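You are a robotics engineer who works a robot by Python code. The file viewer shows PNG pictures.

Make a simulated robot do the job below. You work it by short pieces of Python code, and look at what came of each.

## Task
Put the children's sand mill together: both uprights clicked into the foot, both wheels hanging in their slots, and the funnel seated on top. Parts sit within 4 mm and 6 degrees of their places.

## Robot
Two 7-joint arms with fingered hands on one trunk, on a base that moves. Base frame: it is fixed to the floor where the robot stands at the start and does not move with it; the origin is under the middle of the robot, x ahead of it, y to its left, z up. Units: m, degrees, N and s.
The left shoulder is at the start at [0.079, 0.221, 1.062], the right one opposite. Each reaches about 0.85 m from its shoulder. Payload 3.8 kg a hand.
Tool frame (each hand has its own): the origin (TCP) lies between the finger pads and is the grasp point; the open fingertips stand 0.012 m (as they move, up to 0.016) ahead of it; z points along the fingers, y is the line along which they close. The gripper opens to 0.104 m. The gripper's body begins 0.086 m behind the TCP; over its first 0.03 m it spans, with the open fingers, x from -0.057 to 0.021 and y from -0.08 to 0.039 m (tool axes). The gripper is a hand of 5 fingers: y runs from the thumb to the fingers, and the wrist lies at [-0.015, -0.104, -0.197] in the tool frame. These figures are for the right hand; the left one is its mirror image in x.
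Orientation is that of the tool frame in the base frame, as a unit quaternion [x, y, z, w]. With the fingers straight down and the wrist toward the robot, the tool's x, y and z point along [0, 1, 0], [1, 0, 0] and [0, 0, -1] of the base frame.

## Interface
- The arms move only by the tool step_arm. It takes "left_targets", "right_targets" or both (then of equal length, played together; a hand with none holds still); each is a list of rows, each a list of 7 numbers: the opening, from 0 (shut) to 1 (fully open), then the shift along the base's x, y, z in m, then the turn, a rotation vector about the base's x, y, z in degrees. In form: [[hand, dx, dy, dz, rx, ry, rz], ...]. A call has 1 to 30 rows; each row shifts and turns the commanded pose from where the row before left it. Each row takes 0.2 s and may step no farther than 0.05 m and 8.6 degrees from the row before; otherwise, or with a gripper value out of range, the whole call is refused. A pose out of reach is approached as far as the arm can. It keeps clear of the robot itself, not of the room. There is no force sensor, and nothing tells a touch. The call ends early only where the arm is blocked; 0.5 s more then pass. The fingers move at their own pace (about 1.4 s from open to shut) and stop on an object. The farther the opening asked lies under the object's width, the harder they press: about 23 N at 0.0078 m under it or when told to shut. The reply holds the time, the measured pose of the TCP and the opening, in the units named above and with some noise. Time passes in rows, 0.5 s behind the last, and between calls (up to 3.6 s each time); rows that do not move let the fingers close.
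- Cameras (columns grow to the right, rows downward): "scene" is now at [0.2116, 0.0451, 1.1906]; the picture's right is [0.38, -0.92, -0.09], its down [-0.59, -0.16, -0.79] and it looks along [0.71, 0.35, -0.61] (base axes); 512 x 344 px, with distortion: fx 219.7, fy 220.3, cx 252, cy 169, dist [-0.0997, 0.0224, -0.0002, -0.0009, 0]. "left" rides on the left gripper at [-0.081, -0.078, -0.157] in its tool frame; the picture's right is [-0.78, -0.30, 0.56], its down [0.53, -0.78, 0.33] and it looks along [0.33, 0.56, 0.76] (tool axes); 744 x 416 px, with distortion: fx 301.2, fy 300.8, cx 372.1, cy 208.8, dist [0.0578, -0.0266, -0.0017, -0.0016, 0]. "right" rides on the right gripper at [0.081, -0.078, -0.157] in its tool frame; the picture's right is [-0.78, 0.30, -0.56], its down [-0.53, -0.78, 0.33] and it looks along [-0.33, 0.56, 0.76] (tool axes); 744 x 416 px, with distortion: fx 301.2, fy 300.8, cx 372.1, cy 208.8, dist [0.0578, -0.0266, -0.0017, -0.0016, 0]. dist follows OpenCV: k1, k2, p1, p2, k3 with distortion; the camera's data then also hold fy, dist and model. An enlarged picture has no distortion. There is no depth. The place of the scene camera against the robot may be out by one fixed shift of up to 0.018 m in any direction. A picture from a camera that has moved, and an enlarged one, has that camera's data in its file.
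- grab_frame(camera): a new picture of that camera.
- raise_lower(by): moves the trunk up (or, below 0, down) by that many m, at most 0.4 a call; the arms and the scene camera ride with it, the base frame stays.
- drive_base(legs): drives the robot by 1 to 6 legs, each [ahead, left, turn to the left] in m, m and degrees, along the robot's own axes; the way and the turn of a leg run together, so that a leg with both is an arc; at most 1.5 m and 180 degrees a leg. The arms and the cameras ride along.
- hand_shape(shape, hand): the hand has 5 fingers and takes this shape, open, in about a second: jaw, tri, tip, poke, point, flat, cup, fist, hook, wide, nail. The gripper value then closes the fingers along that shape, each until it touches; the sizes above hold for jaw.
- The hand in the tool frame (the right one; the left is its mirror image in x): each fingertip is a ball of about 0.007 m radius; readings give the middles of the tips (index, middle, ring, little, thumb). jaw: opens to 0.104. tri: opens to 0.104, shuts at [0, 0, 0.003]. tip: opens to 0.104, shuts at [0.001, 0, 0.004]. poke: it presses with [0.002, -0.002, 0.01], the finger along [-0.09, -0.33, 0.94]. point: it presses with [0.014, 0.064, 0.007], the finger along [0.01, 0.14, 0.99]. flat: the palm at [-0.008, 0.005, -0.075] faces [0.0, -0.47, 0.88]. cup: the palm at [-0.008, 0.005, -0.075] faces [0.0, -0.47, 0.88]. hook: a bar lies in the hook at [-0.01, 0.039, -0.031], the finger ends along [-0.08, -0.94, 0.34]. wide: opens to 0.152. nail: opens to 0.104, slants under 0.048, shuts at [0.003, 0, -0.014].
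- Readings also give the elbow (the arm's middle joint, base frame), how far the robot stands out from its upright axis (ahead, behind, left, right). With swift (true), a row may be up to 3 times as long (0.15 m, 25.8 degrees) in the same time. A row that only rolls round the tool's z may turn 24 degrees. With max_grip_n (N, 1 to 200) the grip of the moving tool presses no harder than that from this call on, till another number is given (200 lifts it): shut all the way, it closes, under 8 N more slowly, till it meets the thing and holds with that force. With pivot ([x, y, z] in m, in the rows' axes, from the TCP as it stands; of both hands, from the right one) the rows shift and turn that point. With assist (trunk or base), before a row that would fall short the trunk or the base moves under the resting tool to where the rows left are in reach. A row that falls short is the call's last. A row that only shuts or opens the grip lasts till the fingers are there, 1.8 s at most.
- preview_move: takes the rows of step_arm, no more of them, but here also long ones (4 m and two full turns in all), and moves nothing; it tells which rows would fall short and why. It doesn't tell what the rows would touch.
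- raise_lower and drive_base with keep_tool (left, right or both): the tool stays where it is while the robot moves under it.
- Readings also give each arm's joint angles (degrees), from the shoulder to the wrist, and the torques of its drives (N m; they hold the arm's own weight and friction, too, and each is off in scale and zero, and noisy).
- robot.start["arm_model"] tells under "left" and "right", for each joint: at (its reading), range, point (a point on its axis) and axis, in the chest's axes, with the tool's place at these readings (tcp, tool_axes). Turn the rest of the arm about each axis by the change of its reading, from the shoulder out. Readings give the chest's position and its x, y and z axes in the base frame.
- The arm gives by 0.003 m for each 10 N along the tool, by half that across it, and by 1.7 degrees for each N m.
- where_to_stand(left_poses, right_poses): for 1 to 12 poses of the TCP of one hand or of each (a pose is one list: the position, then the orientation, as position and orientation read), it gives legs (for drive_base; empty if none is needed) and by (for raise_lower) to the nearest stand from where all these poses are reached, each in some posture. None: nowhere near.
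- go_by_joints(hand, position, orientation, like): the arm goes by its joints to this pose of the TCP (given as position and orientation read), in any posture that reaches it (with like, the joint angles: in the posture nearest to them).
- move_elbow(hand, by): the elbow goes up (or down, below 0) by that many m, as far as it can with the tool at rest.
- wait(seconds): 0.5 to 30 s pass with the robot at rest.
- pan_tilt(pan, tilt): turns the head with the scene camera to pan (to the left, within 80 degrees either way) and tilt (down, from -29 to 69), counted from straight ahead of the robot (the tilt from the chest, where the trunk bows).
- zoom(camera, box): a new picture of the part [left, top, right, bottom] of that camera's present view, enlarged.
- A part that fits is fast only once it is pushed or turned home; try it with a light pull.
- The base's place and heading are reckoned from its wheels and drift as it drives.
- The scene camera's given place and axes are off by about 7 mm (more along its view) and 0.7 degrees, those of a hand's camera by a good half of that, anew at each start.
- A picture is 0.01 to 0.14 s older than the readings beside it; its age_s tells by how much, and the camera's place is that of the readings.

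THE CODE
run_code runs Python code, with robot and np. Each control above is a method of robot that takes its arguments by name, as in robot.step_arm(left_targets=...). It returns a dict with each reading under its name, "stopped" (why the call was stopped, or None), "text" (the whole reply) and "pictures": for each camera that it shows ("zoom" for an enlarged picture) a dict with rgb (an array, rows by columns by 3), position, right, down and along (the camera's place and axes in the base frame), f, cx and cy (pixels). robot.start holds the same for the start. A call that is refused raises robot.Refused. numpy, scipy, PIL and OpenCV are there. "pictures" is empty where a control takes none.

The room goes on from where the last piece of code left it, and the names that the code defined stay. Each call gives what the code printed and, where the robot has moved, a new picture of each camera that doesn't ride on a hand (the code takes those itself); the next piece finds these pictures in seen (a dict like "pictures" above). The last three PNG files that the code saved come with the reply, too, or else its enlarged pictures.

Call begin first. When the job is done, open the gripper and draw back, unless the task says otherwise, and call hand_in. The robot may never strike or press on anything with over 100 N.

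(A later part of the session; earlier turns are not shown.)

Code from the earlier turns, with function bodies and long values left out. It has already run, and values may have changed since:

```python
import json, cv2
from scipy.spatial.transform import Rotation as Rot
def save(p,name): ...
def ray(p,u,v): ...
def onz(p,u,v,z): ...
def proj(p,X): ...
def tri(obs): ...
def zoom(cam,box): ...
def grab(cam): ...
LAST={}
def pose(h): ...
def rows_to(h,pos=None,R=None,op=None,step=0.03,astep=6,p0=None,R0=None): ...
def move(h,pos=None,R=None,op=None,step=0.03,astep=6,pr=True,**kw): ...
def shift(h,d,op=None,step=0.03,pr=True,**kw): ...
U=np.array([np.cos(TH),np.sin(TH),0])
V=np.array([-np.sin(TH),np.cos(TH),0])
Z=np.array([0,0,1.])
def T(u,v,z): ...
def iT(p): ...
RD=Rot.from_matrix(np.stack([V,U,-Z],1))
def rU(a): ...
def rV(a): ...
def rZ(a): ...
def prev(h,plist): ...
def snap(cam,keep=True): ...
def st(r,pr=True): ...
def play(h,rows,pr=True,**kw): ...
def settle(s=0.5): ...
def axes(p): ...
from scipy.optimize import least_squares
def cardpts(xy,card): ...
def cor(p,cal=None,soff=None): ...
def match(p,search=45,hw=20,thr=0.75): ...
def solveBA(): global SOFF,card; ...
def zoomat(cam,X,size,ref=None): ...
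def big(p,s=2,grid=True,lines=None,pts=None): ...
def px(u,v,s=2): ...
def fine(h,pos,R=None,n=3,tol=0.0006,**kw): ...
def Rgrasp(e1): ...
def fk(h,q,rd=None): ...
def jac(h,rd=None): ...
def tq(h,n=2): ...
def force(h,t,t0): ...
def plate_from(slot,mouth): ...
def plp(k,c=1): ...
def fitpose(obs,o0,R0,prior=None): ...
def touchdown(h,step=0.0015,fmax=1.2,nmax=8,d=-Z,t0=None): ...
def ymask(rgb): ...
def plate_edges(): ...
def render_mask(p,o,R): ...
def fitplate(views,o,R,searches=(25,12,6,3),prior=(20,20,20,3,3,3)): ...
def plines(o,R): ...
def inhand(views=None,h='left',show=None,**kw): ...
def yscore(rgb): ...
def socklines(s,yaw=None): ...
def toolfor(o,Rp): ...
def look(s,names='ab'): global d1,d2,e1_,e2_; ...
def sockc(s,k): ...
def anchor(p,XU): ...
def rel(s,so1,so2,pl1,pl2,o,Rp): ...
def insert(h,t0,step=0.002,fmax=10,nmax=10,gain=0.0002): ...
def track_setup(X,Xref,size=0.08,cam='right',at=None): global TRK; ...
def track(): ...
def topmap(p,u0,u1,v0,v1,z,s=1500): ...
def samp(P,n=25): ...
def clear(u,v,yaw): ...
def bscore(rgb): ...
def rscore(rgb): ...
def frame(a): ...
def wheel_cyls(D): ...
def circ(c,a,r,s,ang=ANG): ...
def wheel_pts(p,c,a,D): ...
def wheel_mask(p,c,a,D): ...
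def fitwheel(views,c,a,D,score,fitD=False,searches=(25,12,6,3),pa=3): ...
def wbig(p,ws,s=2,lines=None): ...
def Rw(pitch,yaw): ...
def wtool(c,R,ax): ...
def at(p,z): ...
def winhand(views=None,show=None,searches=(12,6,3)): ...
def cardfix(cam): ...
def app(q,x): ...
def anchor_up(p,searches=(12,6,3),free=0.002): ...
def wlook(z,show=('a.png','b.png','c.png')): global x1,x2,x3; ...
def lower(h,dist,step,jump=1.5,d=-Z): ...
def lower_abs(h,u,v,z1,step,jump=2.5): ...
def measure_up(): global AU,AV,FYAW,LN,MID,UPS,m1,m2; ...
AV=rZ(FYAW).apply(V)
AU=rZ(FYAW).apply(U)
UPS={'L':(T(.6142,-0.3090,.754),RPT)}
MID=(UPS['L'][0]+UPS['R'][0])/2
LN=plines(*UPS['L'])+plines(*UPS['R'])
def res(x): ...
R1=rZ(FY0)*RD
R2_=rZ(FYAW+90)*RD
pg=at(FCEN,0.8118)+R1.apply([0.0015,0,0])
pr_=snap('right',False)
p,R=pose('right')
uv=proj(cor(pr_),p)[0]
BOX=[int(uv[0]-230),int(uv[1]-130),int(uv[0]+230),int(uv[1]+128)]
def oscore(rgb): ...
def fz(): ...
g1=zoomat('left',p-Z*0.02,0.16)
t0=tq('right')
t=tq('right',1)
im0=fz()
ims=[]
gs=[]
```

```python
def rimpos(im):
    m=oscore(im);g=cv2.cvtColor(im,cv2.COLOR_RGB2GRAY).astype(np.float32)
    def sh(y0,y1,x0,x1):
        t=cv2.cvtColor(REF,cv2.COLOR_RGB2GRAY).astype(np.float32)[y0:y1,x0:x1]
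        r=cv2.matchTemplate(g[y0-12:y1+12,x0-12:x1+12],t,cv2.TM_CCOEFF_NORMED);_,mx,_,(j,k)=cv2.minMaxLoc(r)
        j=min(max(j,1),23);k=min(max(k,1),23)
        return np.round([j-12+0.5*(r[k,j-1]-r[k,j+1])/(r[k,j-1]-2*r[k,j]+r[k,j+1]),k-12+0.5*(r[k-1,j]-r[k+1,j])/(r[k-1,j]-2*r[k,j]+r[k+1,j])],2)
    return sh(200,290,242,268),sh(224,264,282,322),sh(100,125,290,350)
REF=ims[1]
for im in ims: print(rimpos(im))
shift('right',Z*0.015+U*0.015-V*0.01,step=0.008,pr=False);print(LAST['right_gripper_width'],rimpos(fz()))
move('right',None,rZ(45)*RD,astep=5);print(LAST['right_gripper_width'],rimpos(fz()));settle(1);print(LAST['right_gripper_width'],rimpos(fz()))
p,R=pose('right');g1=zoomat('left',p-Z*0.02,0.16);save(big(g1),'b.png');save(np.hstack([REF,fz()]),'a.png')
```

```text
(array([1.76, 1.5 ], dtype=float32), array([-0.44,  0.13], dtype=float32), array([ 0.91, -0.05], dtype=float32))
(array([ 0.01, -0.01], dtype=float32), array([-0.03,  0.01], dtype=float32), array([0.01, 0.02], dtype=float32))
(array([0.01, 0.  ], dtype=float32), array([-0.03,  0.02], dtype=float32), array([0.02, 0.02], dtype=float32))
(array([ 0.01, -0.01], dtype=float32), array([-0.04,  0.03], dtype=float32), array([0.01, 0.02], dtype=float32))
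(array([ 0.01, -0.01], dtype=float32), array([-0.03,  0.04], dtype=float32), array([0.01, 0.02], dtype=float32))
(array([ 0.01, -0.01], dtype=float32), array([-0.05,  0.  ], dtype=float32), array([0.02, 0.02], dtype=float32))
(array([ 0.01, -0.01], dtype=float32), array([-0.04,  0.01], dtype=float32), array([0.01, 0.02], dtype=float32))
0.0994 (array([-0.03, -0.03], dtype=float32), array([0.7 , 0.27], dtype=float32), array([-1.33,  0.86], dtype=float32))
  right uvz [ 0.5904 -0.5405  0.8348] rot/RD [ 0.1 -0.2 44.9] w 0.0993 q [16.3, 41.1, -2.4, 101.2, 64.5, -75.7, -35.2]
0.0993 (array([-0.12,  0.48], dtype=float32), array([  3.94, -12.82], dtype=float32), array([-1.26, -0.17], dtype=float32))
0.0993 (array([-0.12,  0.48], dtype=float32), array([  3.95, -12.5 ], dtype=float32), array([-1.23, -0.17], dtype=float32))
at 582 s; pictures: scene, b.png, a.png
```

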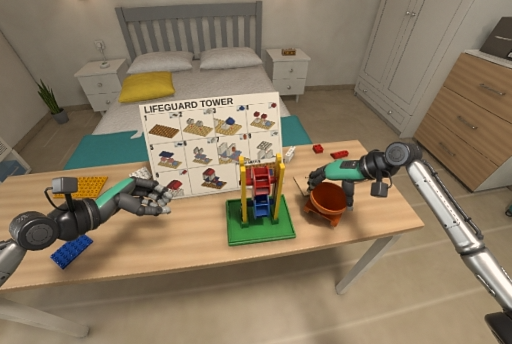

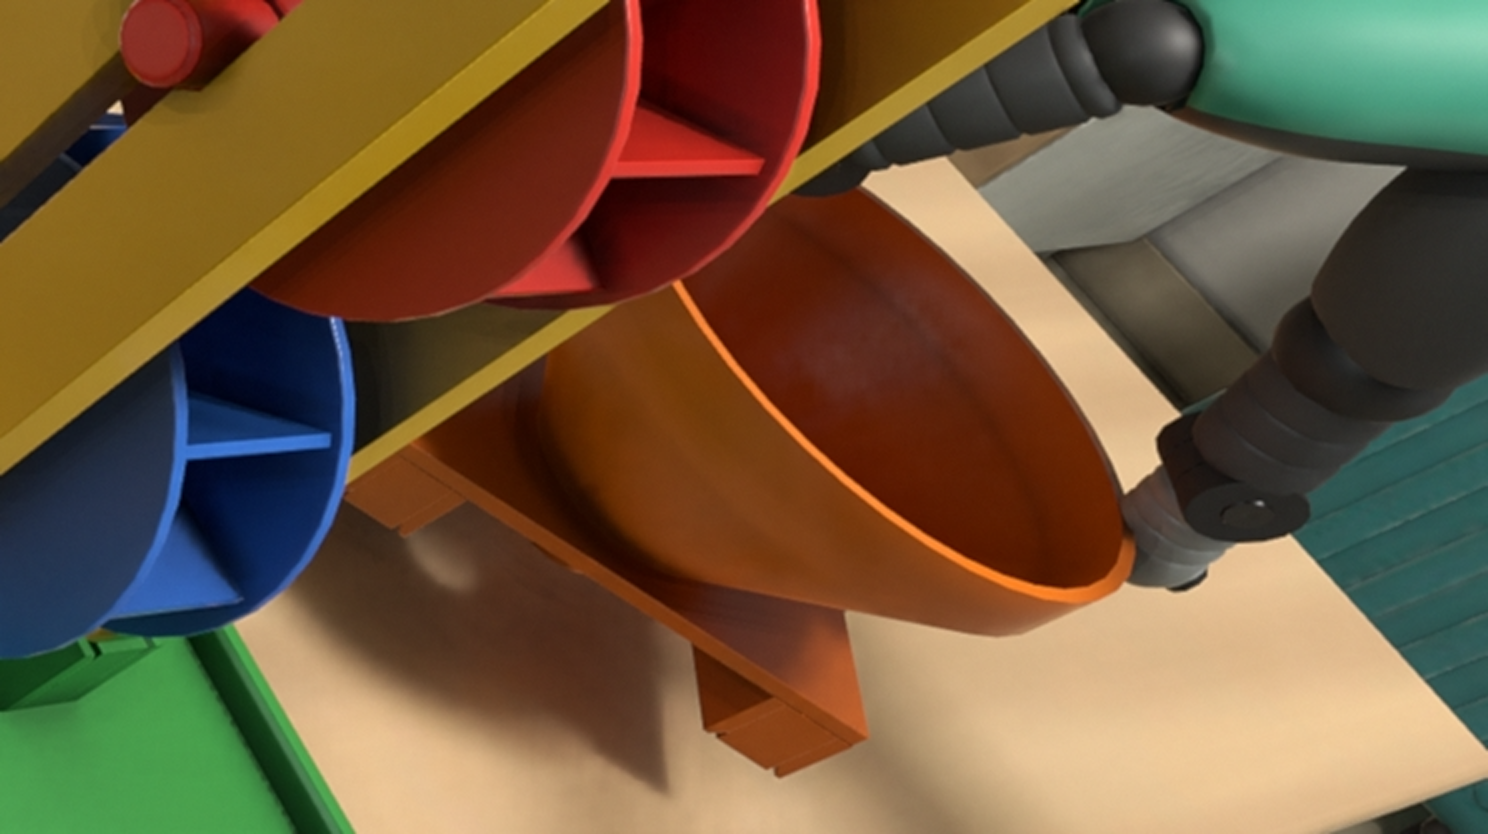

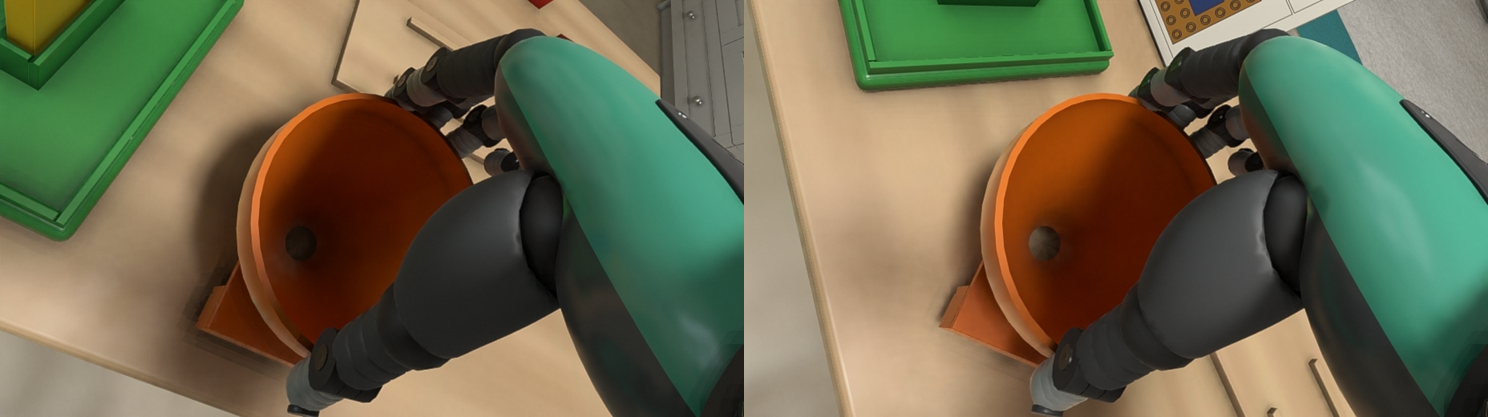

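```python
pl=[(T(.61,-0.55,0.93),rZ(70)*RD),(T(.61,-0.55,1.08),R2_),(at(MID,1.076)-AU*0.001,R2_)]
if prev('right',pl+[(at(MID,1.02),R2_)]):
    for p,R in pl:
        move('right',p,R,step=0.02,astep=4);print(rimpos(fz())[0])
        if abs(LAST['right_gripper_width']-0.0994)>0.008: break
settle()
y1=anchor_up(zoomat('scene',at(MID,0.995),0.13));y2=anchor_up(zoomat('left',at(MID,0.995),0.14));y3=zoomat('right',at(MID,0.995),0.16)
save(big(y1,lines=LN),'a.png');save(big(y2,lines=LN),'b.png');save(big(y3,lines=LN),'c.png')
```

```text
every row is in reach
  right uvz [ 0.6096 -0.5519  0.9324] rot/RD [ 0.1  0.2 70.2] w 0.0993 q [39.8, 43.2, -9.2, 87.9, 79.2, -96.3, -55.2]
  !! pos err [ 0.0008 -0.0017  0.0024]
[-0.08  0.22]
  right uvz [ 0.6105 -0.5489  1.0785] rot/RD [-0.2  0.1 86.6] w 0.0993 q [73.2, 50.9, -34.0, 77.0, 101.1, -106.5, -59.7]
[0.02 0.25]
  right uvz [ 0.609  -0.3521  1.0779] rot/RD [-0.2  0.2 86.5] w 0.0993 q [75.7, 33.9, -41.9, 88.0, 93.8, -95.7, -37.6]
[0.11 0.12]
anchor scene 149 [0.6 0.3 1. ]
anchor left 259 [-0.5  0.5 -1.4]
at 589 s; pictures: scene, a.png, b.png, c.png
```

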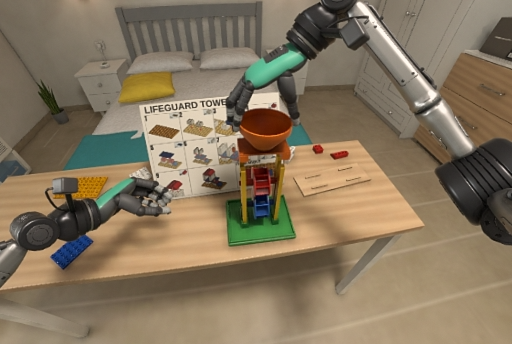

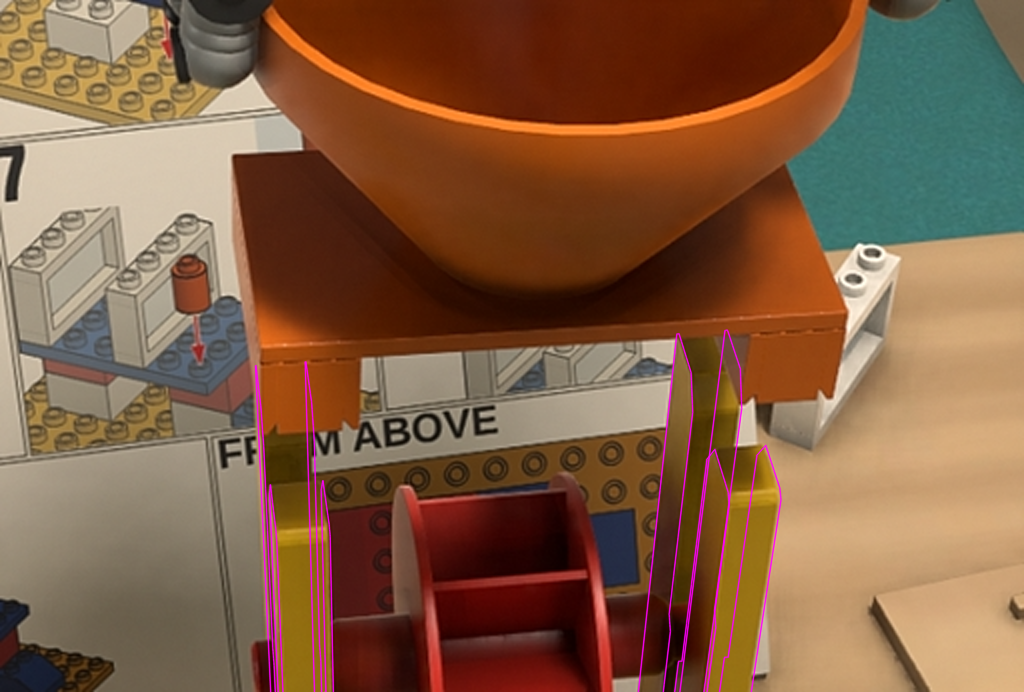

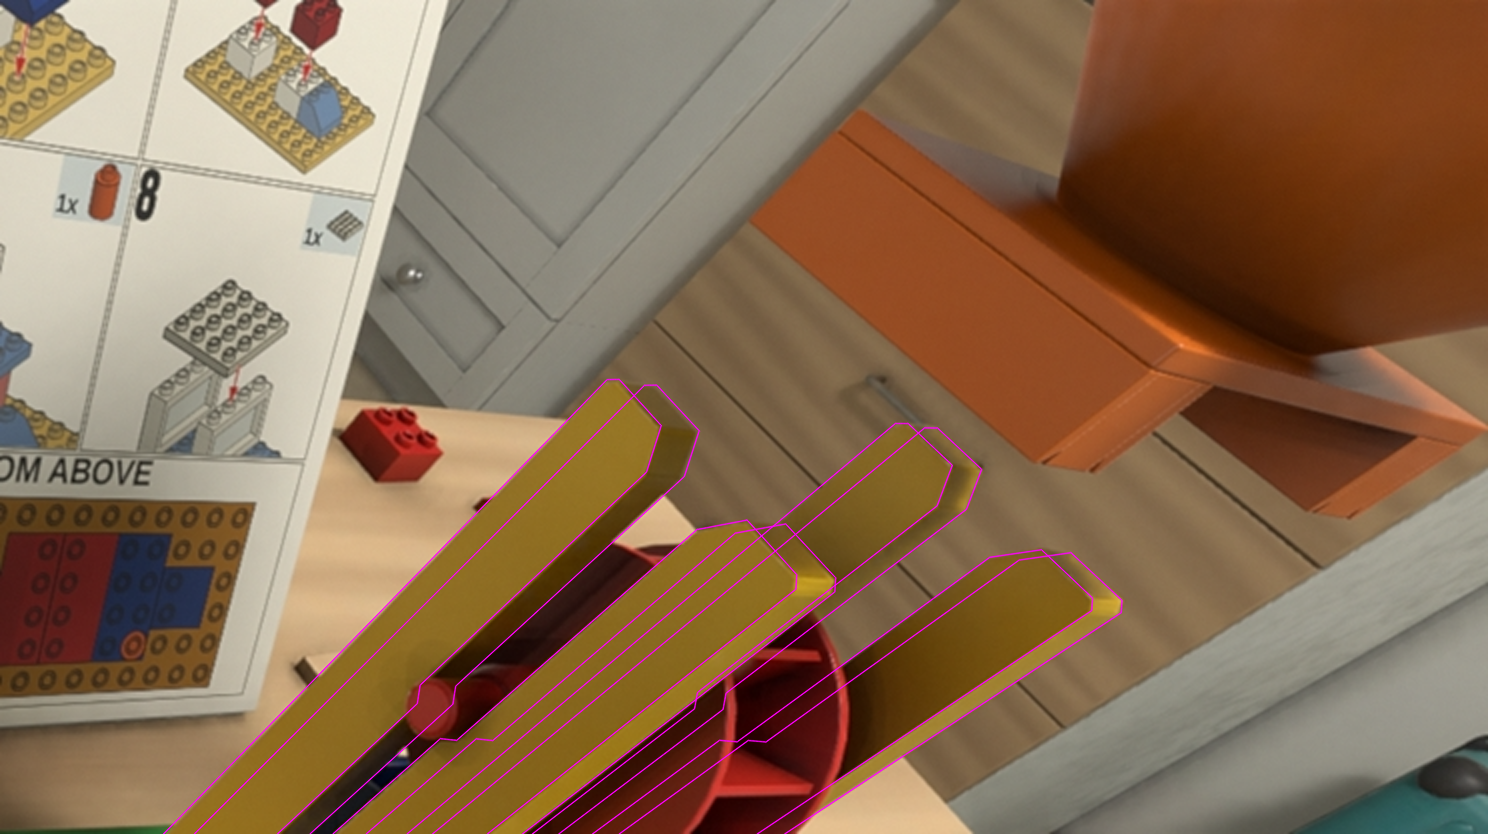

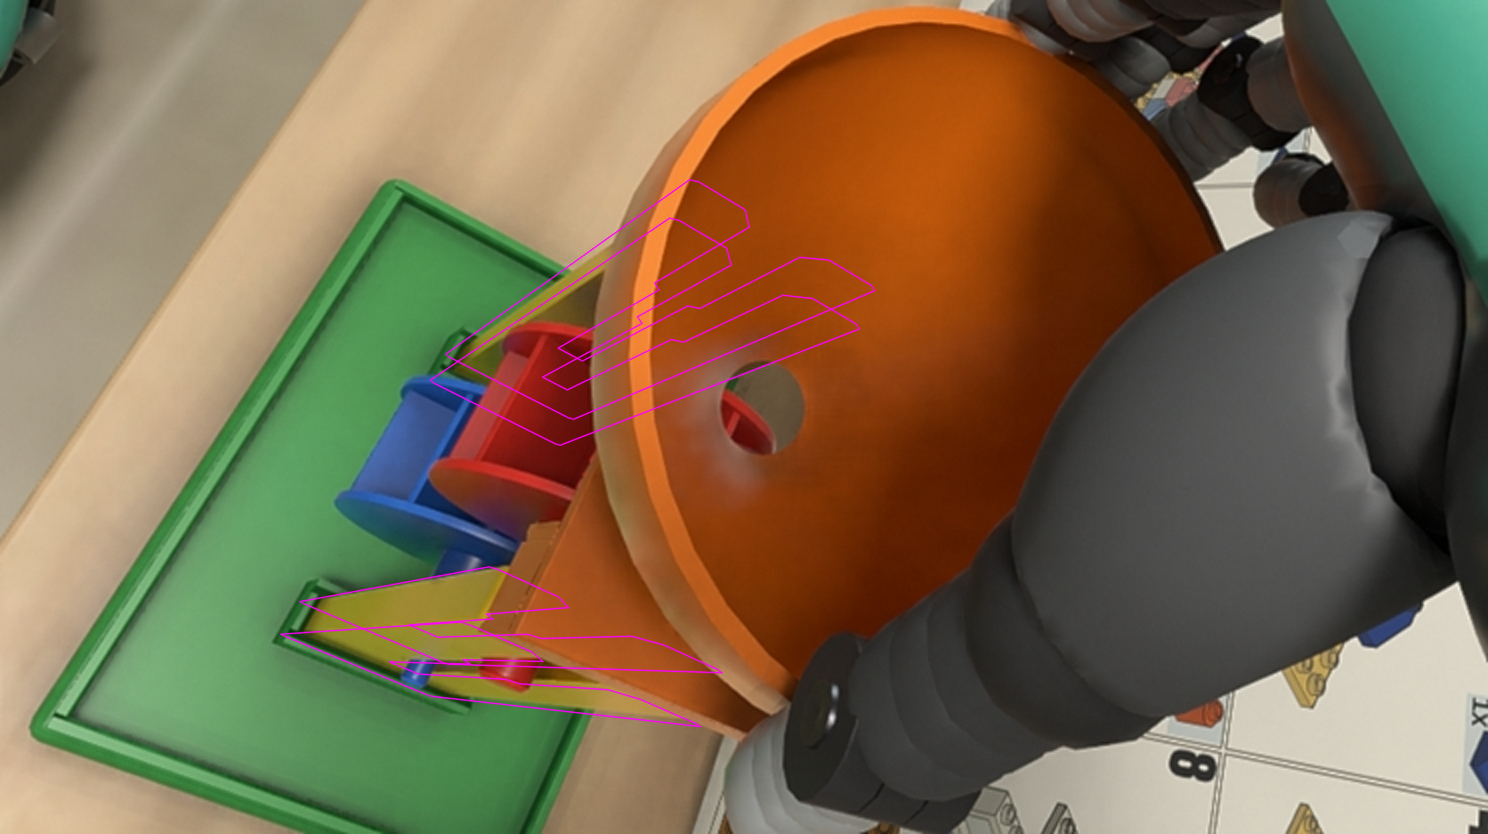

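```python
FD=np.array([0.0287,0.0517,0.020,0.0342])
def fpt(k,D=None):
    a,b,h,bi=FD if D is None else D
    return np.array([-a if k[0]=='N' else a,(1 if k[1]=='L' else -1)*(bi if k[2]=='i' else b),h if k[2]=='t' else 0])
RF0=Rot.from_matrix(np.stack([AU,AV,Z],1))
def fitfun(obs,o0,R0,fitD=False):
    global FD
    def res(x):
        R=Rot.from_rotvec(x[3:6])*R0;D=FD+x[6:]*fitD
        return np.r_[np.concatenate([proj(p,o0+x[:3]+R.apply(fpt(k,D)))[0]-np.array(px(*uv)) for p,k,uv in obs]),x[6:]*1500]
    s=least_squares(res,np.zeros(10),x_scale=0.01,loss='soft_l1');FD=FD+s.x[6:]*fitD
    o=o0+s.x[:3];R=Rot.from_rotvec(s.x[3:6])*R0;d=o-MID
    print(s.fun[:-4].round(1),FD);print('funnel vs mill: u %.1f v %.1f  bottom z %.4f  rot'%(d@AU*1000,d@AV*1000,o[2]),(RF0.inv()*R).as_rotvec(degrees=True).round(2))
    return o,R
def flines(o,R):
    E=[('NLt','NRt'),('NRt','FRt'),('FRt','FLt'),('FLt','NLt'),('NLt','NLb'),('NRt','NRb'),('FLt','FLb'),('NLb','FLb'),('NLb','NLi'),('NRb','NRi'),('NRb','FRb')]
    return [(o+R.apply(fpt(a)),o+R.apply(fpt(b))) for a,b in E]
obs=[(y1,k,v) for k,v in dict(NLt=(260,349),NRt=(846,313),FLt=(232,155),NLb=(262,433),NRb=(832,398),NLi=(357,427),NRi=(742,402)).items()]+[(y2,k,v) for k,v in dict(FLt=(861,111),NLt=(1183,345),FLb=(750,220),NLb=(1041,464),NRt=(1488,428),NRb=(1349,518),NLi=(1091,472),NRi=(1311,510)).items()]
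fo,fR=fitfun(obs,at(MID,1.003),RF0,True)
p,R=pose('right');FH=dict(o=R.inv().apply(fo-p),R=R.inv()*fR);print(FH['o'])
save(big(y1,lines=flines(fo,fR)),'a.png');save(big(y2,lines=flines(fo,fR)),'b.png')
```

```text
[ 0.7 -1.1  0.7 -0.9 -0.1 -0.4 -0.   0.5 -0.6 -0.5 -0.9  0.4 -0.1  0.3 -0.8 -0.4  0.2  1.1  1.1  0.7 -2.4 -1.2 -0.1  0.4  0.9  0.   2.3  0.2 -1.4
  0.2] [0.0285 0.0512 0.0195 0.0348]
funnel vs mill: u -3.5 v -0.6  bottom z 1.0070  rot [1.8  1.4  0.94]
[-0.0004  0.0003  0.0727]
at 589 s; pictures: a.png, b.png
```

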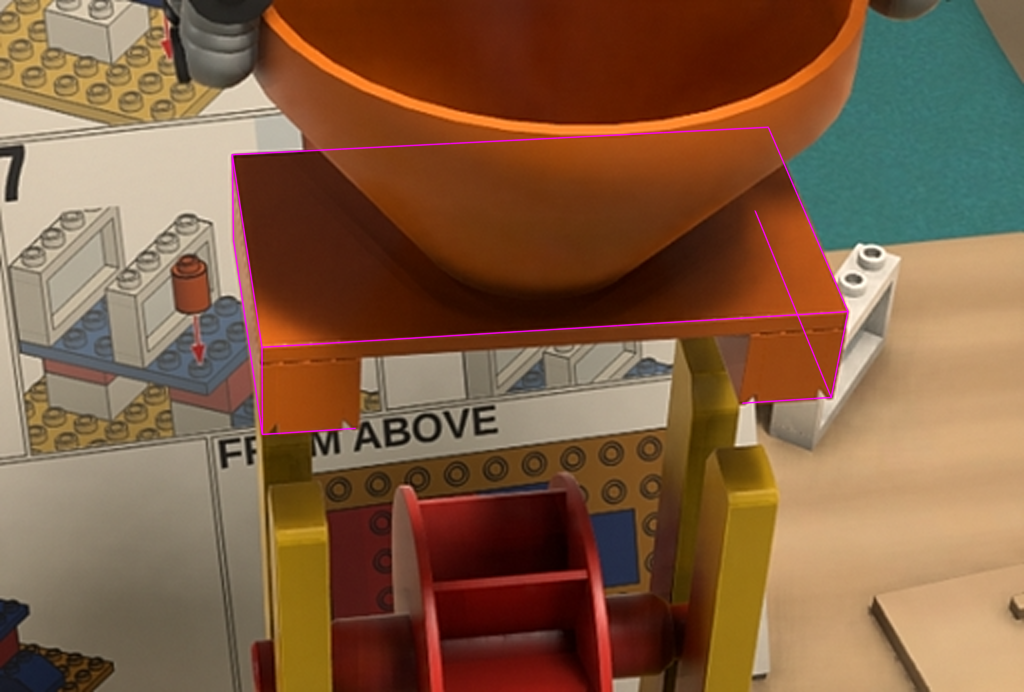

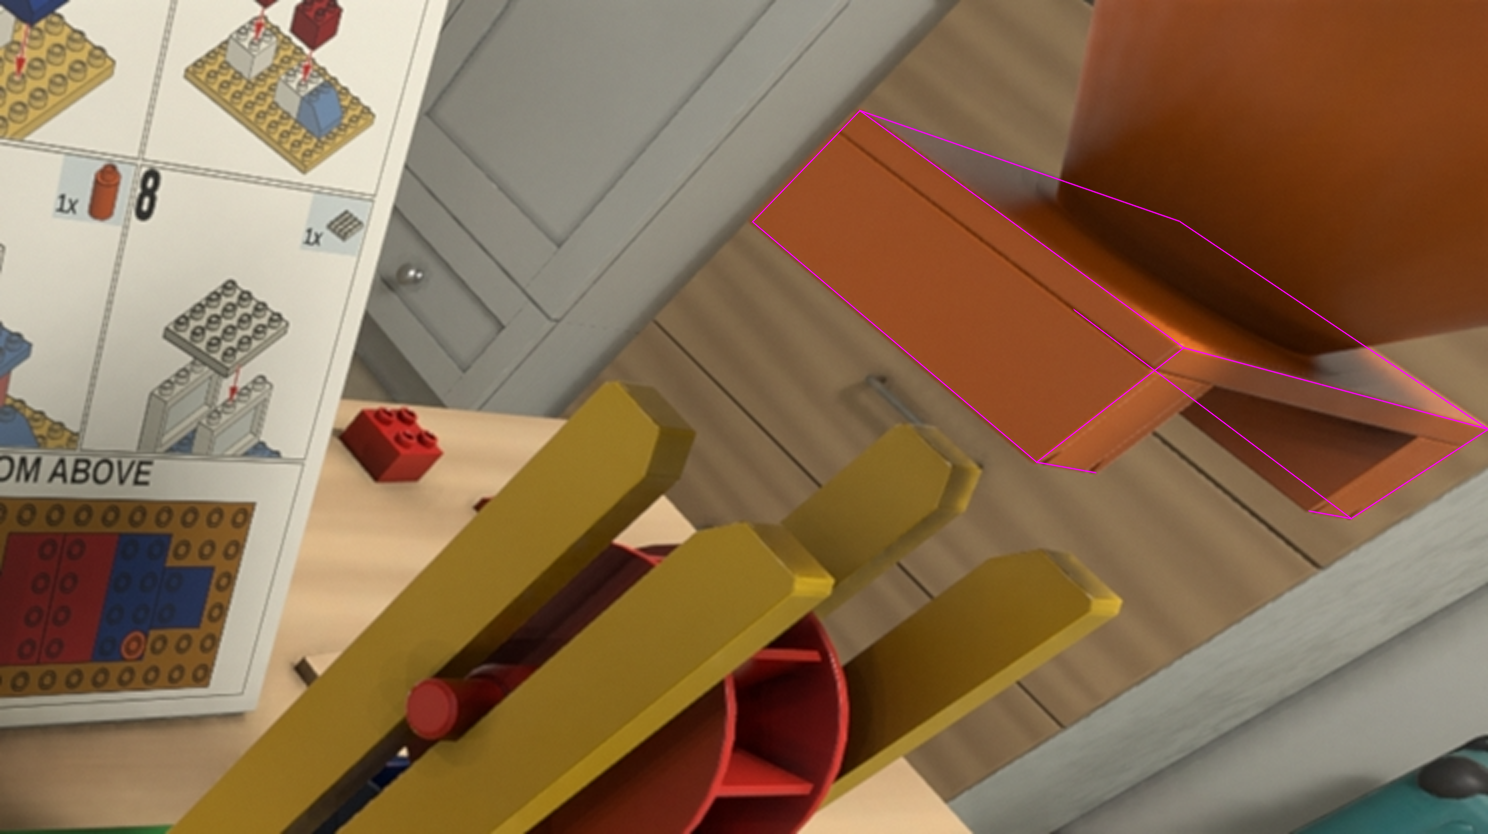

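```python
def ftool(o,Rf):
    R=Rf*FH['R'].inv();return o-R.apply(FH['o']),R
pt,Rt=ftool(at(MID,0.981),RF0)
move('right',pt,Rt,step=0.007);settle()
def flook():
    global y1,y2
    y1=anchor_up(zoomat('scene',at(MID,0.975),0.12));y2=anchor_up(zoomat('left',at(MID,0.975),0.12))
    p,R=pose('right');o=p+R.apply(FH['o']);Rf=R*FH['R']
    save(big(y1),'a.png');save(big(y2),'b.png');print(rimpos(fz())[0]);return o,Rf
fo,fR=flook()
for k in('NLt','NRt','FLt','NLb','NRb','FLb','NLi','NRi'): print(k,((proj(y1,fo+fR.apply(fpt(k)))[0]+.5)*2-.5).round(),((proj(y2,fo+fR.apply(fpt(k)))[0]+.5)*2-.5).round())
```

```text
right uvz [ 0.6104 -0.3492  1.0509] rot/RD [-2.3  0.4 85.7] w 0.0993 q [73.1, 34.5, -43.3, 90.0, 90.7, -93.1, -38.0]
anchor scene 93 [-0.5  0.7 -0. ]
anchor left 187 [-0.9  1.6  1.9]
[0.12 0.09]
NLt [249. 375.] [802. 425.]
NRt [822. 331.] [1229.  474.]
FLt [224. 173.] [499. 128.]
NLb [252. 455.] [661. 537.]
NRb [809. 410.] [1088.  566.]
FLb [228. 252.] [392. 241.]
NLi [343. 448.] [739. 542.]
NRi [721. 417.] [1028.  562.]
at 591 s; pictures: scene, a.png, b.png
```

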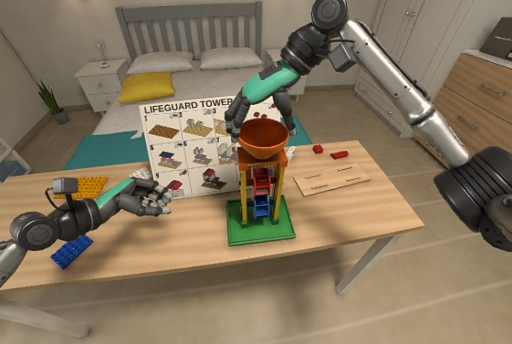

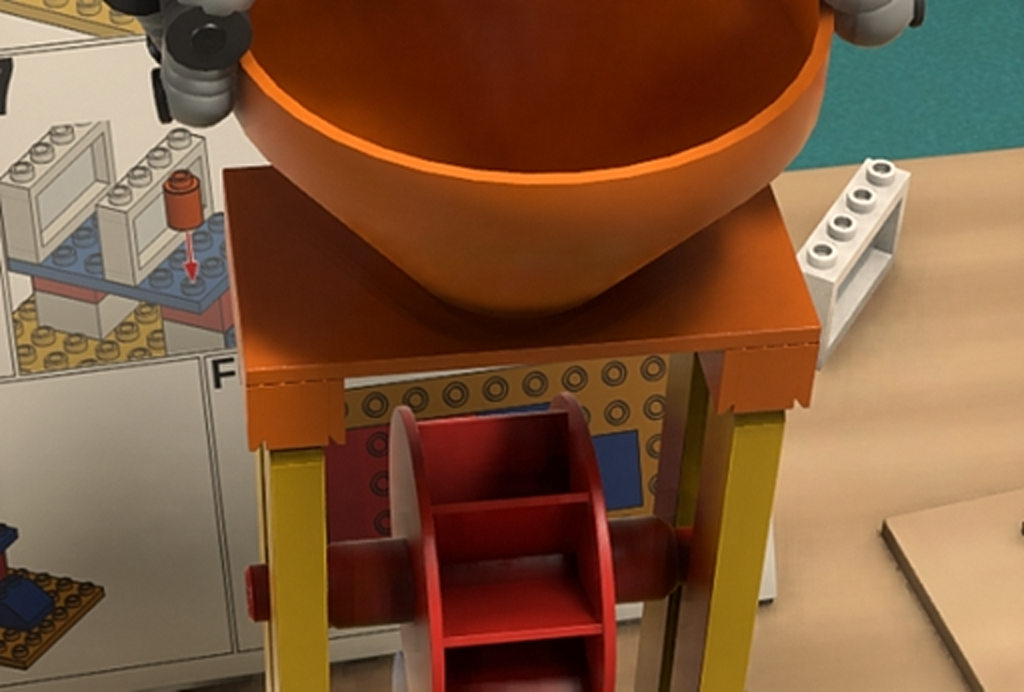

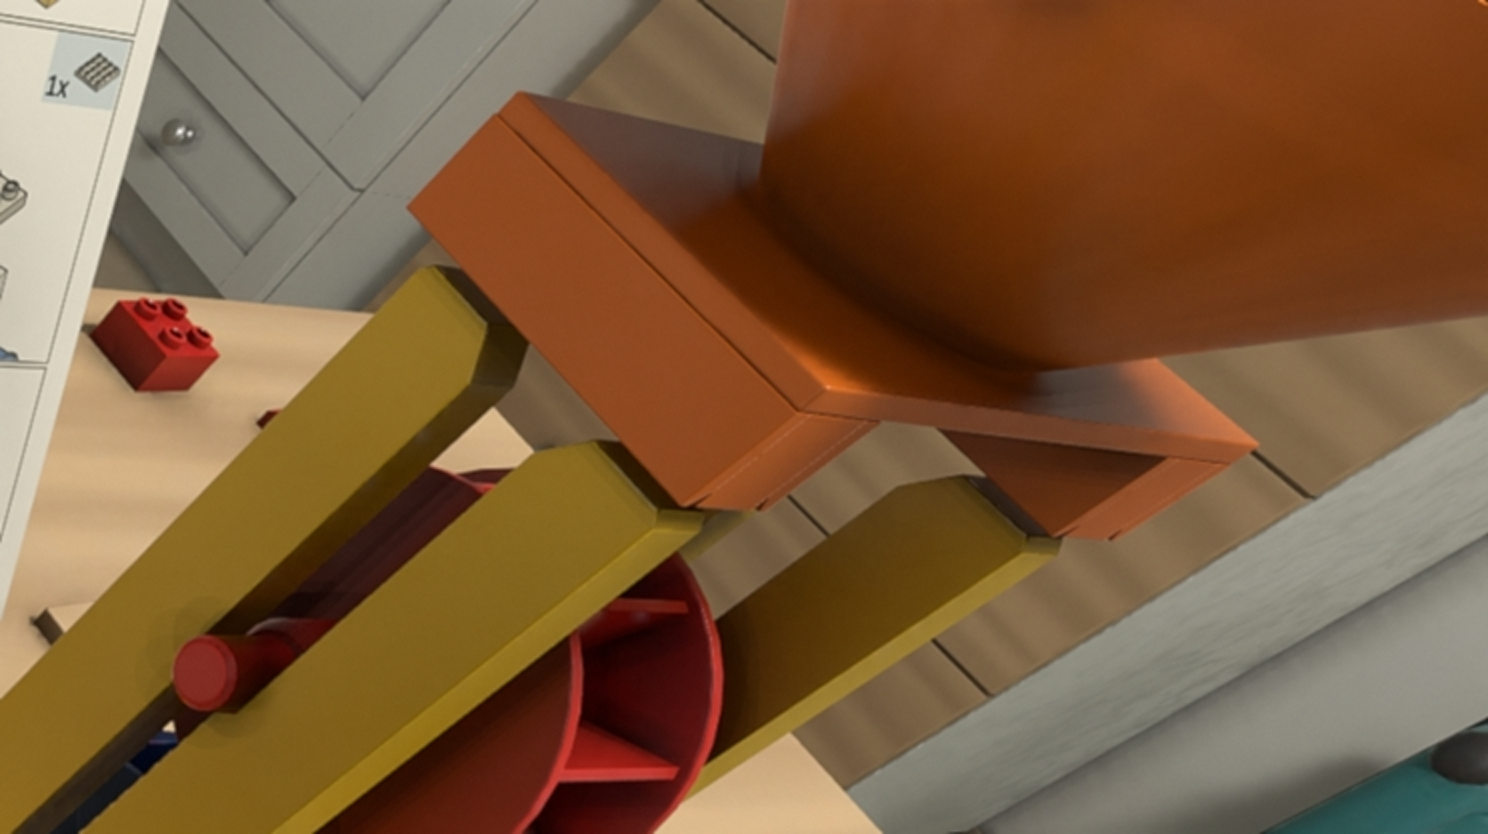

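```python
def upt(s,k,c): return UPS[s][0]+UPS[s][1].apply(plp(k,c))
q2=anchor(y2,[(upt(*k),px(*v)) for k,v in {('L','mouthF2',1):(488,323),('L','mouthF',1):(473,384),('L','mouthN',1):(540,449),('L','mouthN2',1):(595,441),('L','topN2',1):(657,509),('L','topN',1):(657,522),('L','topF2',1):(437,266),('R','mouthN',1):(897,487),('R','mouthN2',1):(966,476),('R','topN2',1):(1030,535),('R','topN',-1):(1060,548)}.items()])
print(iT(q2['position']-y2['position']))
print([((proj(y1,upt(s,'topN',c))[0]+.5)*2-.5).round() for s in'LR' for c in(1,-1)])
q1=anchor(y1,[(upt(*k),px(*v)) for k,v in {('L','topN',1):(271,464),('L','topN',-1):(325,461),('R','topN',1):(735,427),('R','topN',-1):(785,423)}.items()])
obs=[(q1,k,v) for k,v in dict(NLt=(247,370),NRt=(820,327),FLt=(223,170),NLb=(250,449),NLi=(343,443),NRi=(718,414),NRb=(808,406)).items()]+[(q2,k,v) for k,v in dict(FLt=(518,92),NLt=(826,387),FLb=(408,207),NLb=(681,506),NLi=(759,510),NRi=(1055,536),NRb=(1113,540),NRt=(1257,444)).items()]
fo,fR=fitfun(obs,fo,fR)
```

```text
anchor [ 0.3 -0.2 -2.9] [ 1.4 -0.4 -0.2 -2.1 -2.4  1.1  1.2 -0.8  1.  -0.9  0.4  1.5  0.9 -0.6  0.6 -0.9 -1.8 -0.  -2.2  0.4  0.6  3. ]
[ 0.0003 -0.0002 -0.0029]
[array([272., 455.]), array([327., 451.]), array([735., 418.]), array([788., 413.])]
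anchor [ 0.9 -0.4  1.4] [-0.2  0.4  0.1 -0.4 -0.6 -0.1  0.8 -0.2]
[-0.1  0.4 -0.2  0.2  0.5 -0.4  0.3  0.7 -1.   0.2  0.6 -0.2 -0.6  0.4 -0.   0.4 -0.5  0.2  0.6  0.7  0.1 -1.8  0.8 -0.4 -0.9 -1.   0.1 -0.5  0.2
  0.4] [0.0285 0.0512 0.0195 0.0348]
funnel vs mill: u 2.3 v 0.3  bottom z 0.9800  rot [ 0.1   0.19 -0.12]
at 591 s; pictures: none, as the robot has not moved
```

```python
shift('right',-AU*0.0021-AV*0.0003-Z*0.001,pr=False);t0=tq('right',3);print(iT(pose('right')[0]))
for i in range(9):
    shift('right',-Z*0.002,pr=False);t=tq('right',1);F=force('right',t,t0)
    print(iT(pose('right')[0]),F.round(1),LAST['right_gripper_width'],rimpos(fz())[0])
    if F[2]>2.5: break
y1=zoomat('scene',at(MID,0.975),0.12);y2=zoomat('left',at(MID,0.975),0.12);save(big(y1),'a.png');save(big(y2),'b.png')
```

```text
[ 0.6093 -0.3498  1.0501]
[ 0.6094 -0.3479  1.047 ] [-0.1 -0.1 -0.3] 0.0993 [0.12 0.12]
[ 0.6086 -0.3493  1.0459] [ 0.1 -0.   0.3] 0.0993 [0.11 0.16]
[ 0.6092 -0.3504  1.0428] [-0.   0.2 -0.3] 0.0993 [0.14 0.04]
[ 0.6081 -0.3502  1.0419] [ 0.1  0.2 -0.1] 0.0993 [0.14 0.12]
[ 0.6095 -0.3494  1.0394] [ 0.3  0.5 -0.6] 0.0993 [0.11 0.27]
[ 0.6098 -0.3501  1.0369] [ 0.1  0.  -0.4] 0.0993 [0.11 0.27]
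[ 0.6099 -0.3493  1.0352] [ 0.3 -0.4  0.2] 0.0993 [0.1  0.28]
[ 0.611  -0.3491  1.0332] [-0.1 -0.3  0.4] 0.0993 [ 0.19 -0.11]
[ 0.6109 -0.3471  1.0325] [-0.4 -0.2  2.3] 0.0994 [0.87 1.2 ]
at 602 s; pictures: scene, a.png, b.png
```

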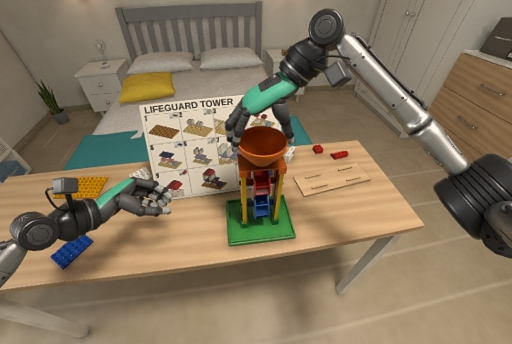

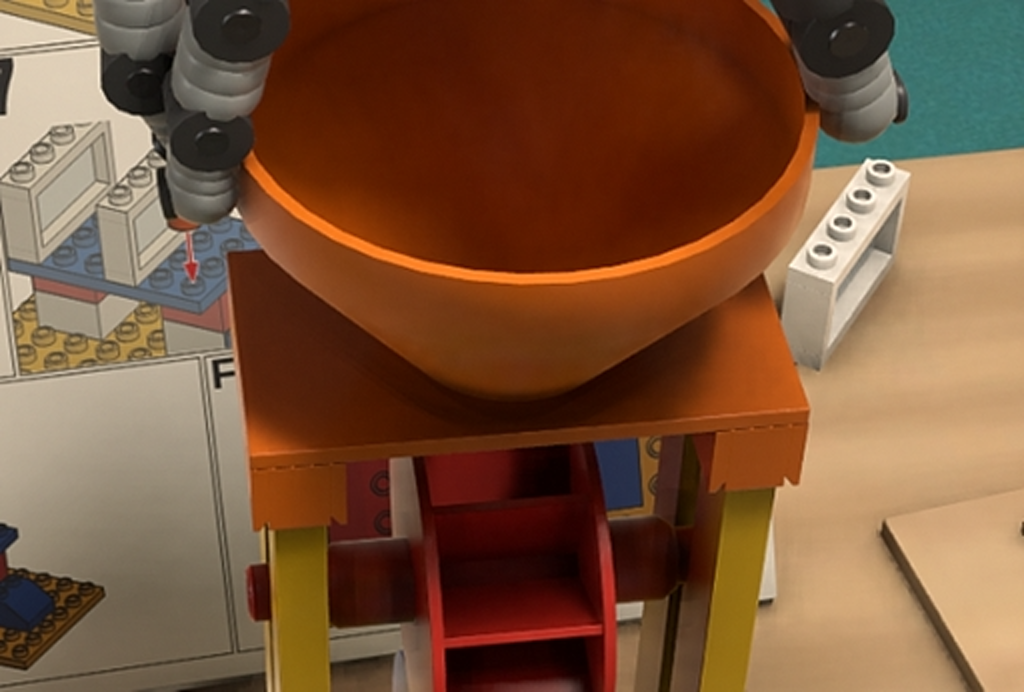

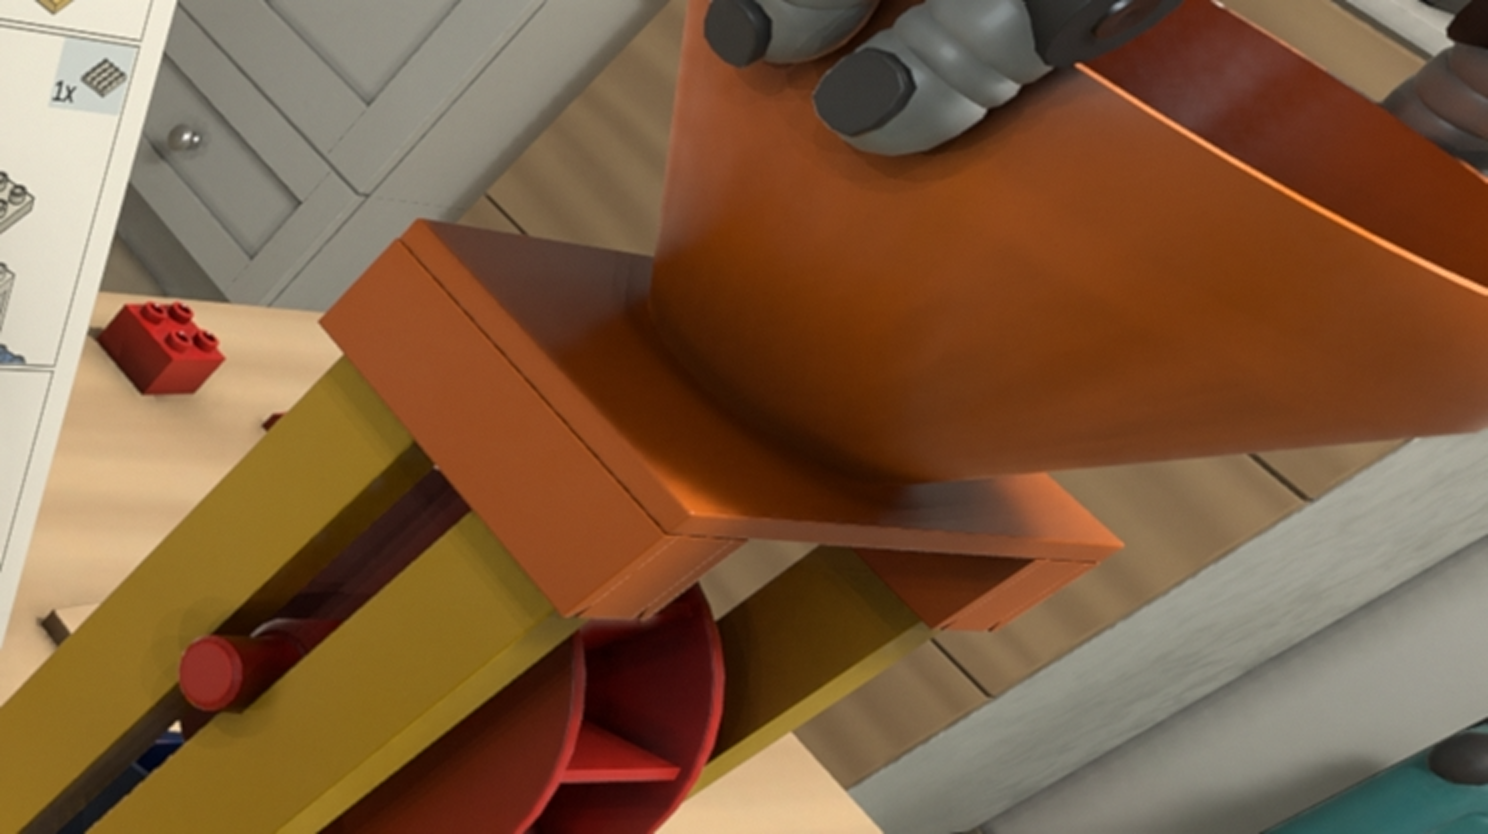

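```python
track_setup(at(MID,0.961)+RF0.apply(fpt('NRb'))+Z*0.004,upt('L','stepN1',1)+AV*0.002+AU*0.002,size=0.12,cam='scene',at=at(MID,0.95))
for i in range(7):
    shift('right',-Z*0.0012,pr=False);t=tq('right',1);F=force('right',t,t0)
    print(iT(pose('right')[0]),F.round(1),LAST['right_gripper_width'],rimpos(fz())[0],track())
    if F[2]>10: break
y1=zoomat('scene',at(MID,0.975),0.12);y2=zoomat('left',at(MID,0.975),0.12);save(big(y1),'a.png');save(big(y2),'b.png')
```

```text
[ 0.6094 -0.3487  1.0312] [-0.2  0.2  3.4] 0.0982 [3.11 0.65] dz 0.08 side -0.60 ref px [ 0.1 -0. ]
[ 0.6089 -0.3486  1.0315] [-0.2 -0.2  5.3] 0.0996 [3.72 2.98] dz 0.17 side -0.47 ref px [-0.   0.1]
[ 0.6085 -0.3488  1.0284] [-0.6 -0.6  4.9] 0.1002 [6.05 1.96] dz 0.31 side -0.19 ref px [0.  0.1]
[ 0.6081 -0.3488  1.028 ] [-1.  -0.9  6.7] 0.0967 [6.92 2.87] dz 0.24 side -0.22 ref px [0.3 0.1]
[ 0.6098 -0.3501  1.0277] [-1.5 -0.5  5.7] 0.0987 [8.89 2.17] dz 0.51 side -0.09 ref px [0.2 0. ]
[ 0.6078 -0.347   1.0272] [-0.9 -0.5  7.7] 0.0984 [10.31  1.37] dz 0.56 side -0.11 ref px [0.2 0.2]
[ 0.6083 -0.3495  1.0261] [-1.6  0.7  7.9] 0.0984 [11.27  0.74] dz 0.58 side -0.15 ref px [0.8 0.2]
at 610 s; pictures: scene, a.png, b.png
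```

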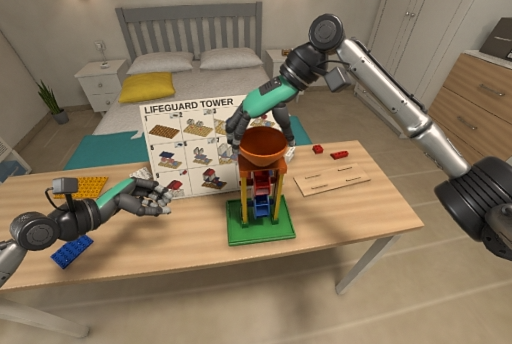

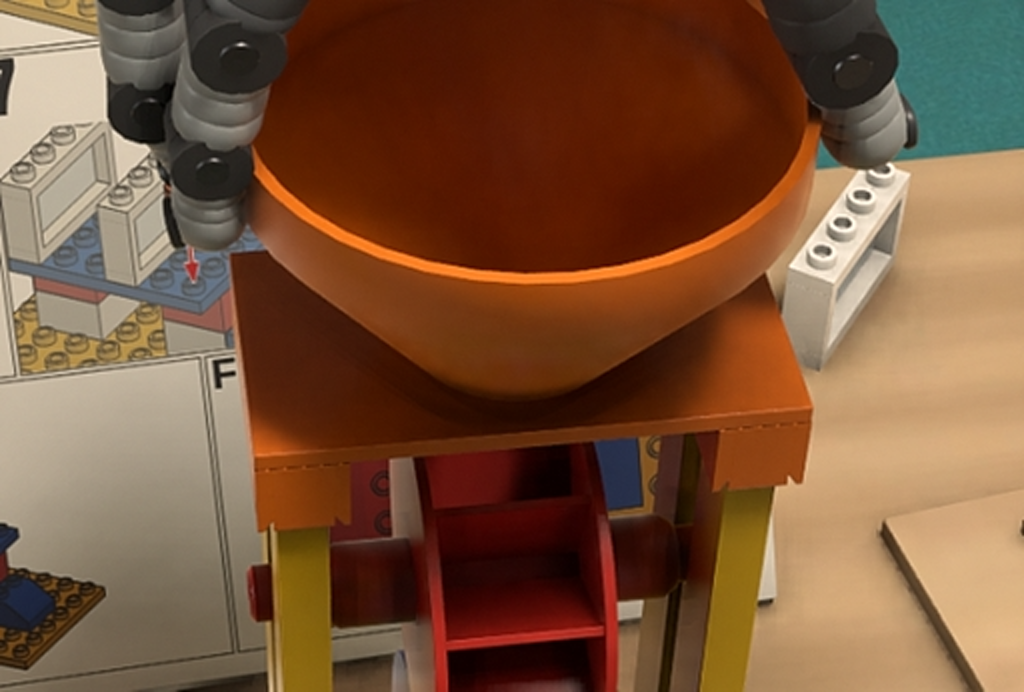

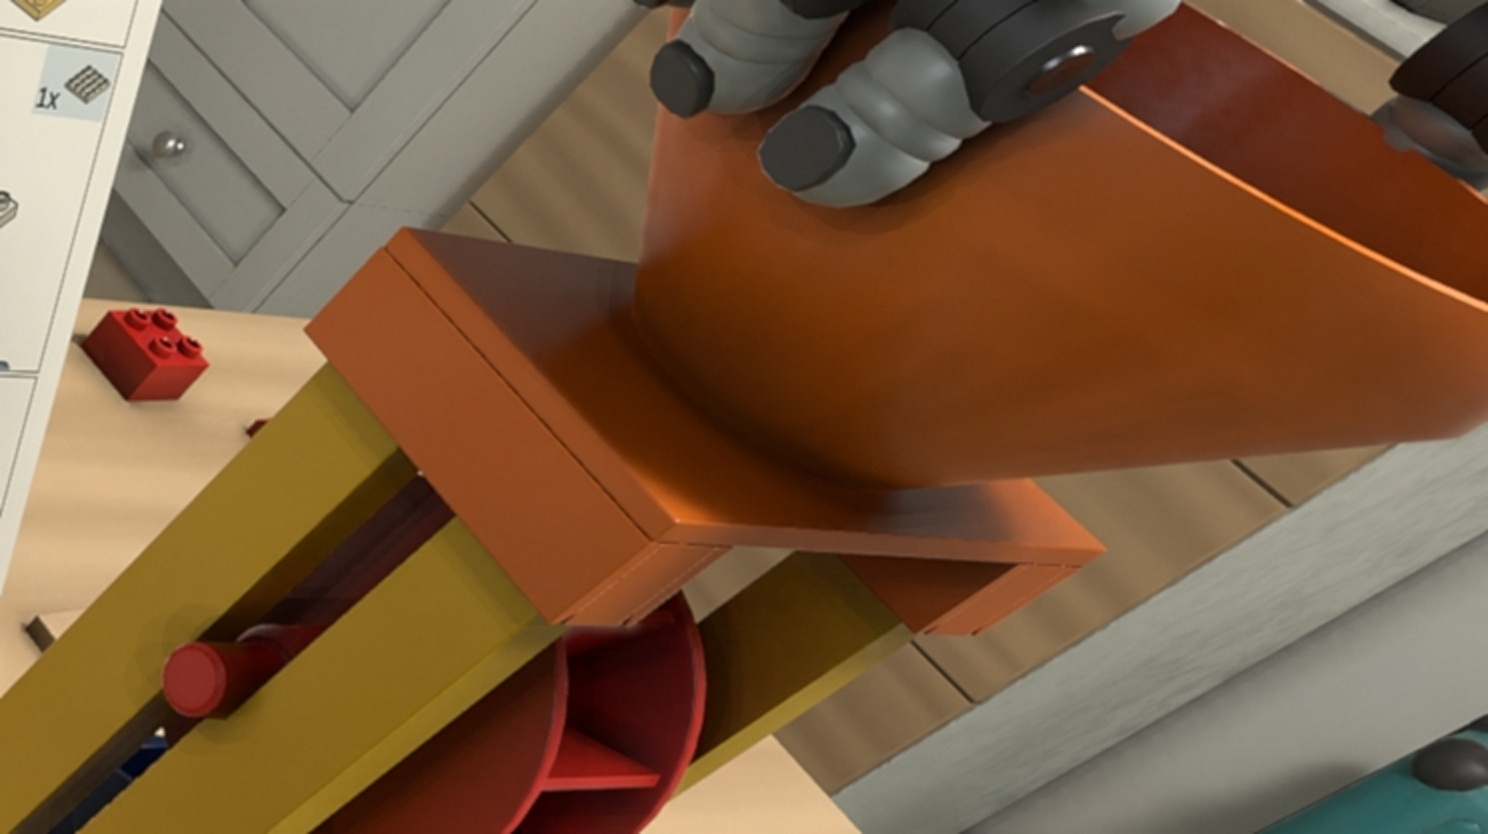

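```python
p,R = pose('right')[:2] if isinstance(pose('right'),tuple) else (None,None)
print(pose('right'))
print(iT(p))
print(force('right', tq('right',4), t0))
print(track())
```

```text
(array([0.6952, 0.0943, 1.0261]), Rotation.from_matrix(array([[-0.8358, -0.5476,  0.0402],
                            [-0.5483,  0.8362, -0.0089],
                            [-0.0288, -0.0295, -0.9992]])))
[ 0.6083 -0.3495  1.0261]
[-1.6046  0.5342  8.1871]
dz 0.59 side -0.16 ref px [0.8 0.2]
at 612 s; pictures: scene, 1267_zoom.png
```

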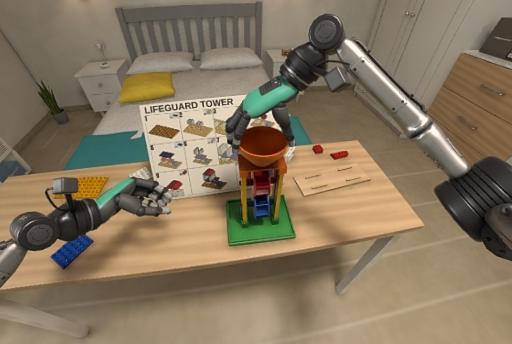

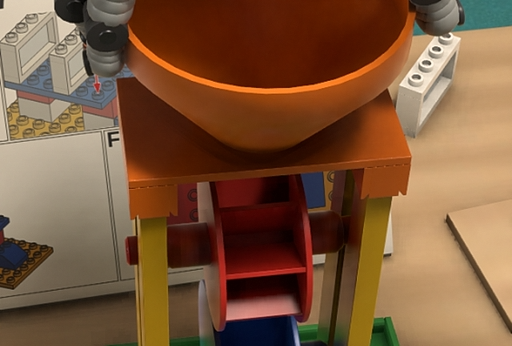

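```python
for i in range(4):
    shift('right',Z*0.002,pr=False)
    t=tq('right',3)
    F=force('right',t,t0)
    print(iT(pose('right')[0]).round(4),F.round(1),track())
    if F[2]<-1.5: break
```

```text
[ 0.6093 -0.3502  1.0261] [-0.6  0.8  4.6] dz 0.70 side -0.67 ref px [1.3 0.4]
[ 0.6101 -0.3499  1.0275] [-0.3 -0.1  1.8] dz 0.88 side -0.87 ref px [ 1.7 -0. ]
[ 0.6103 -0.3499  1.028 ] [-0.1  0.2  0.1] dz 1.06 side -0.95 ref px [1.1 0.2]
[ 0.6086 -0.3496  1.0299] [-0.   0.2  0.2] dz 3.39 side -0.99 ref px [0.9 0.1]
at 620 s; pictures: scene, 1278_zoom.png, 1283_zoom.png, 1288_zoom.png
```

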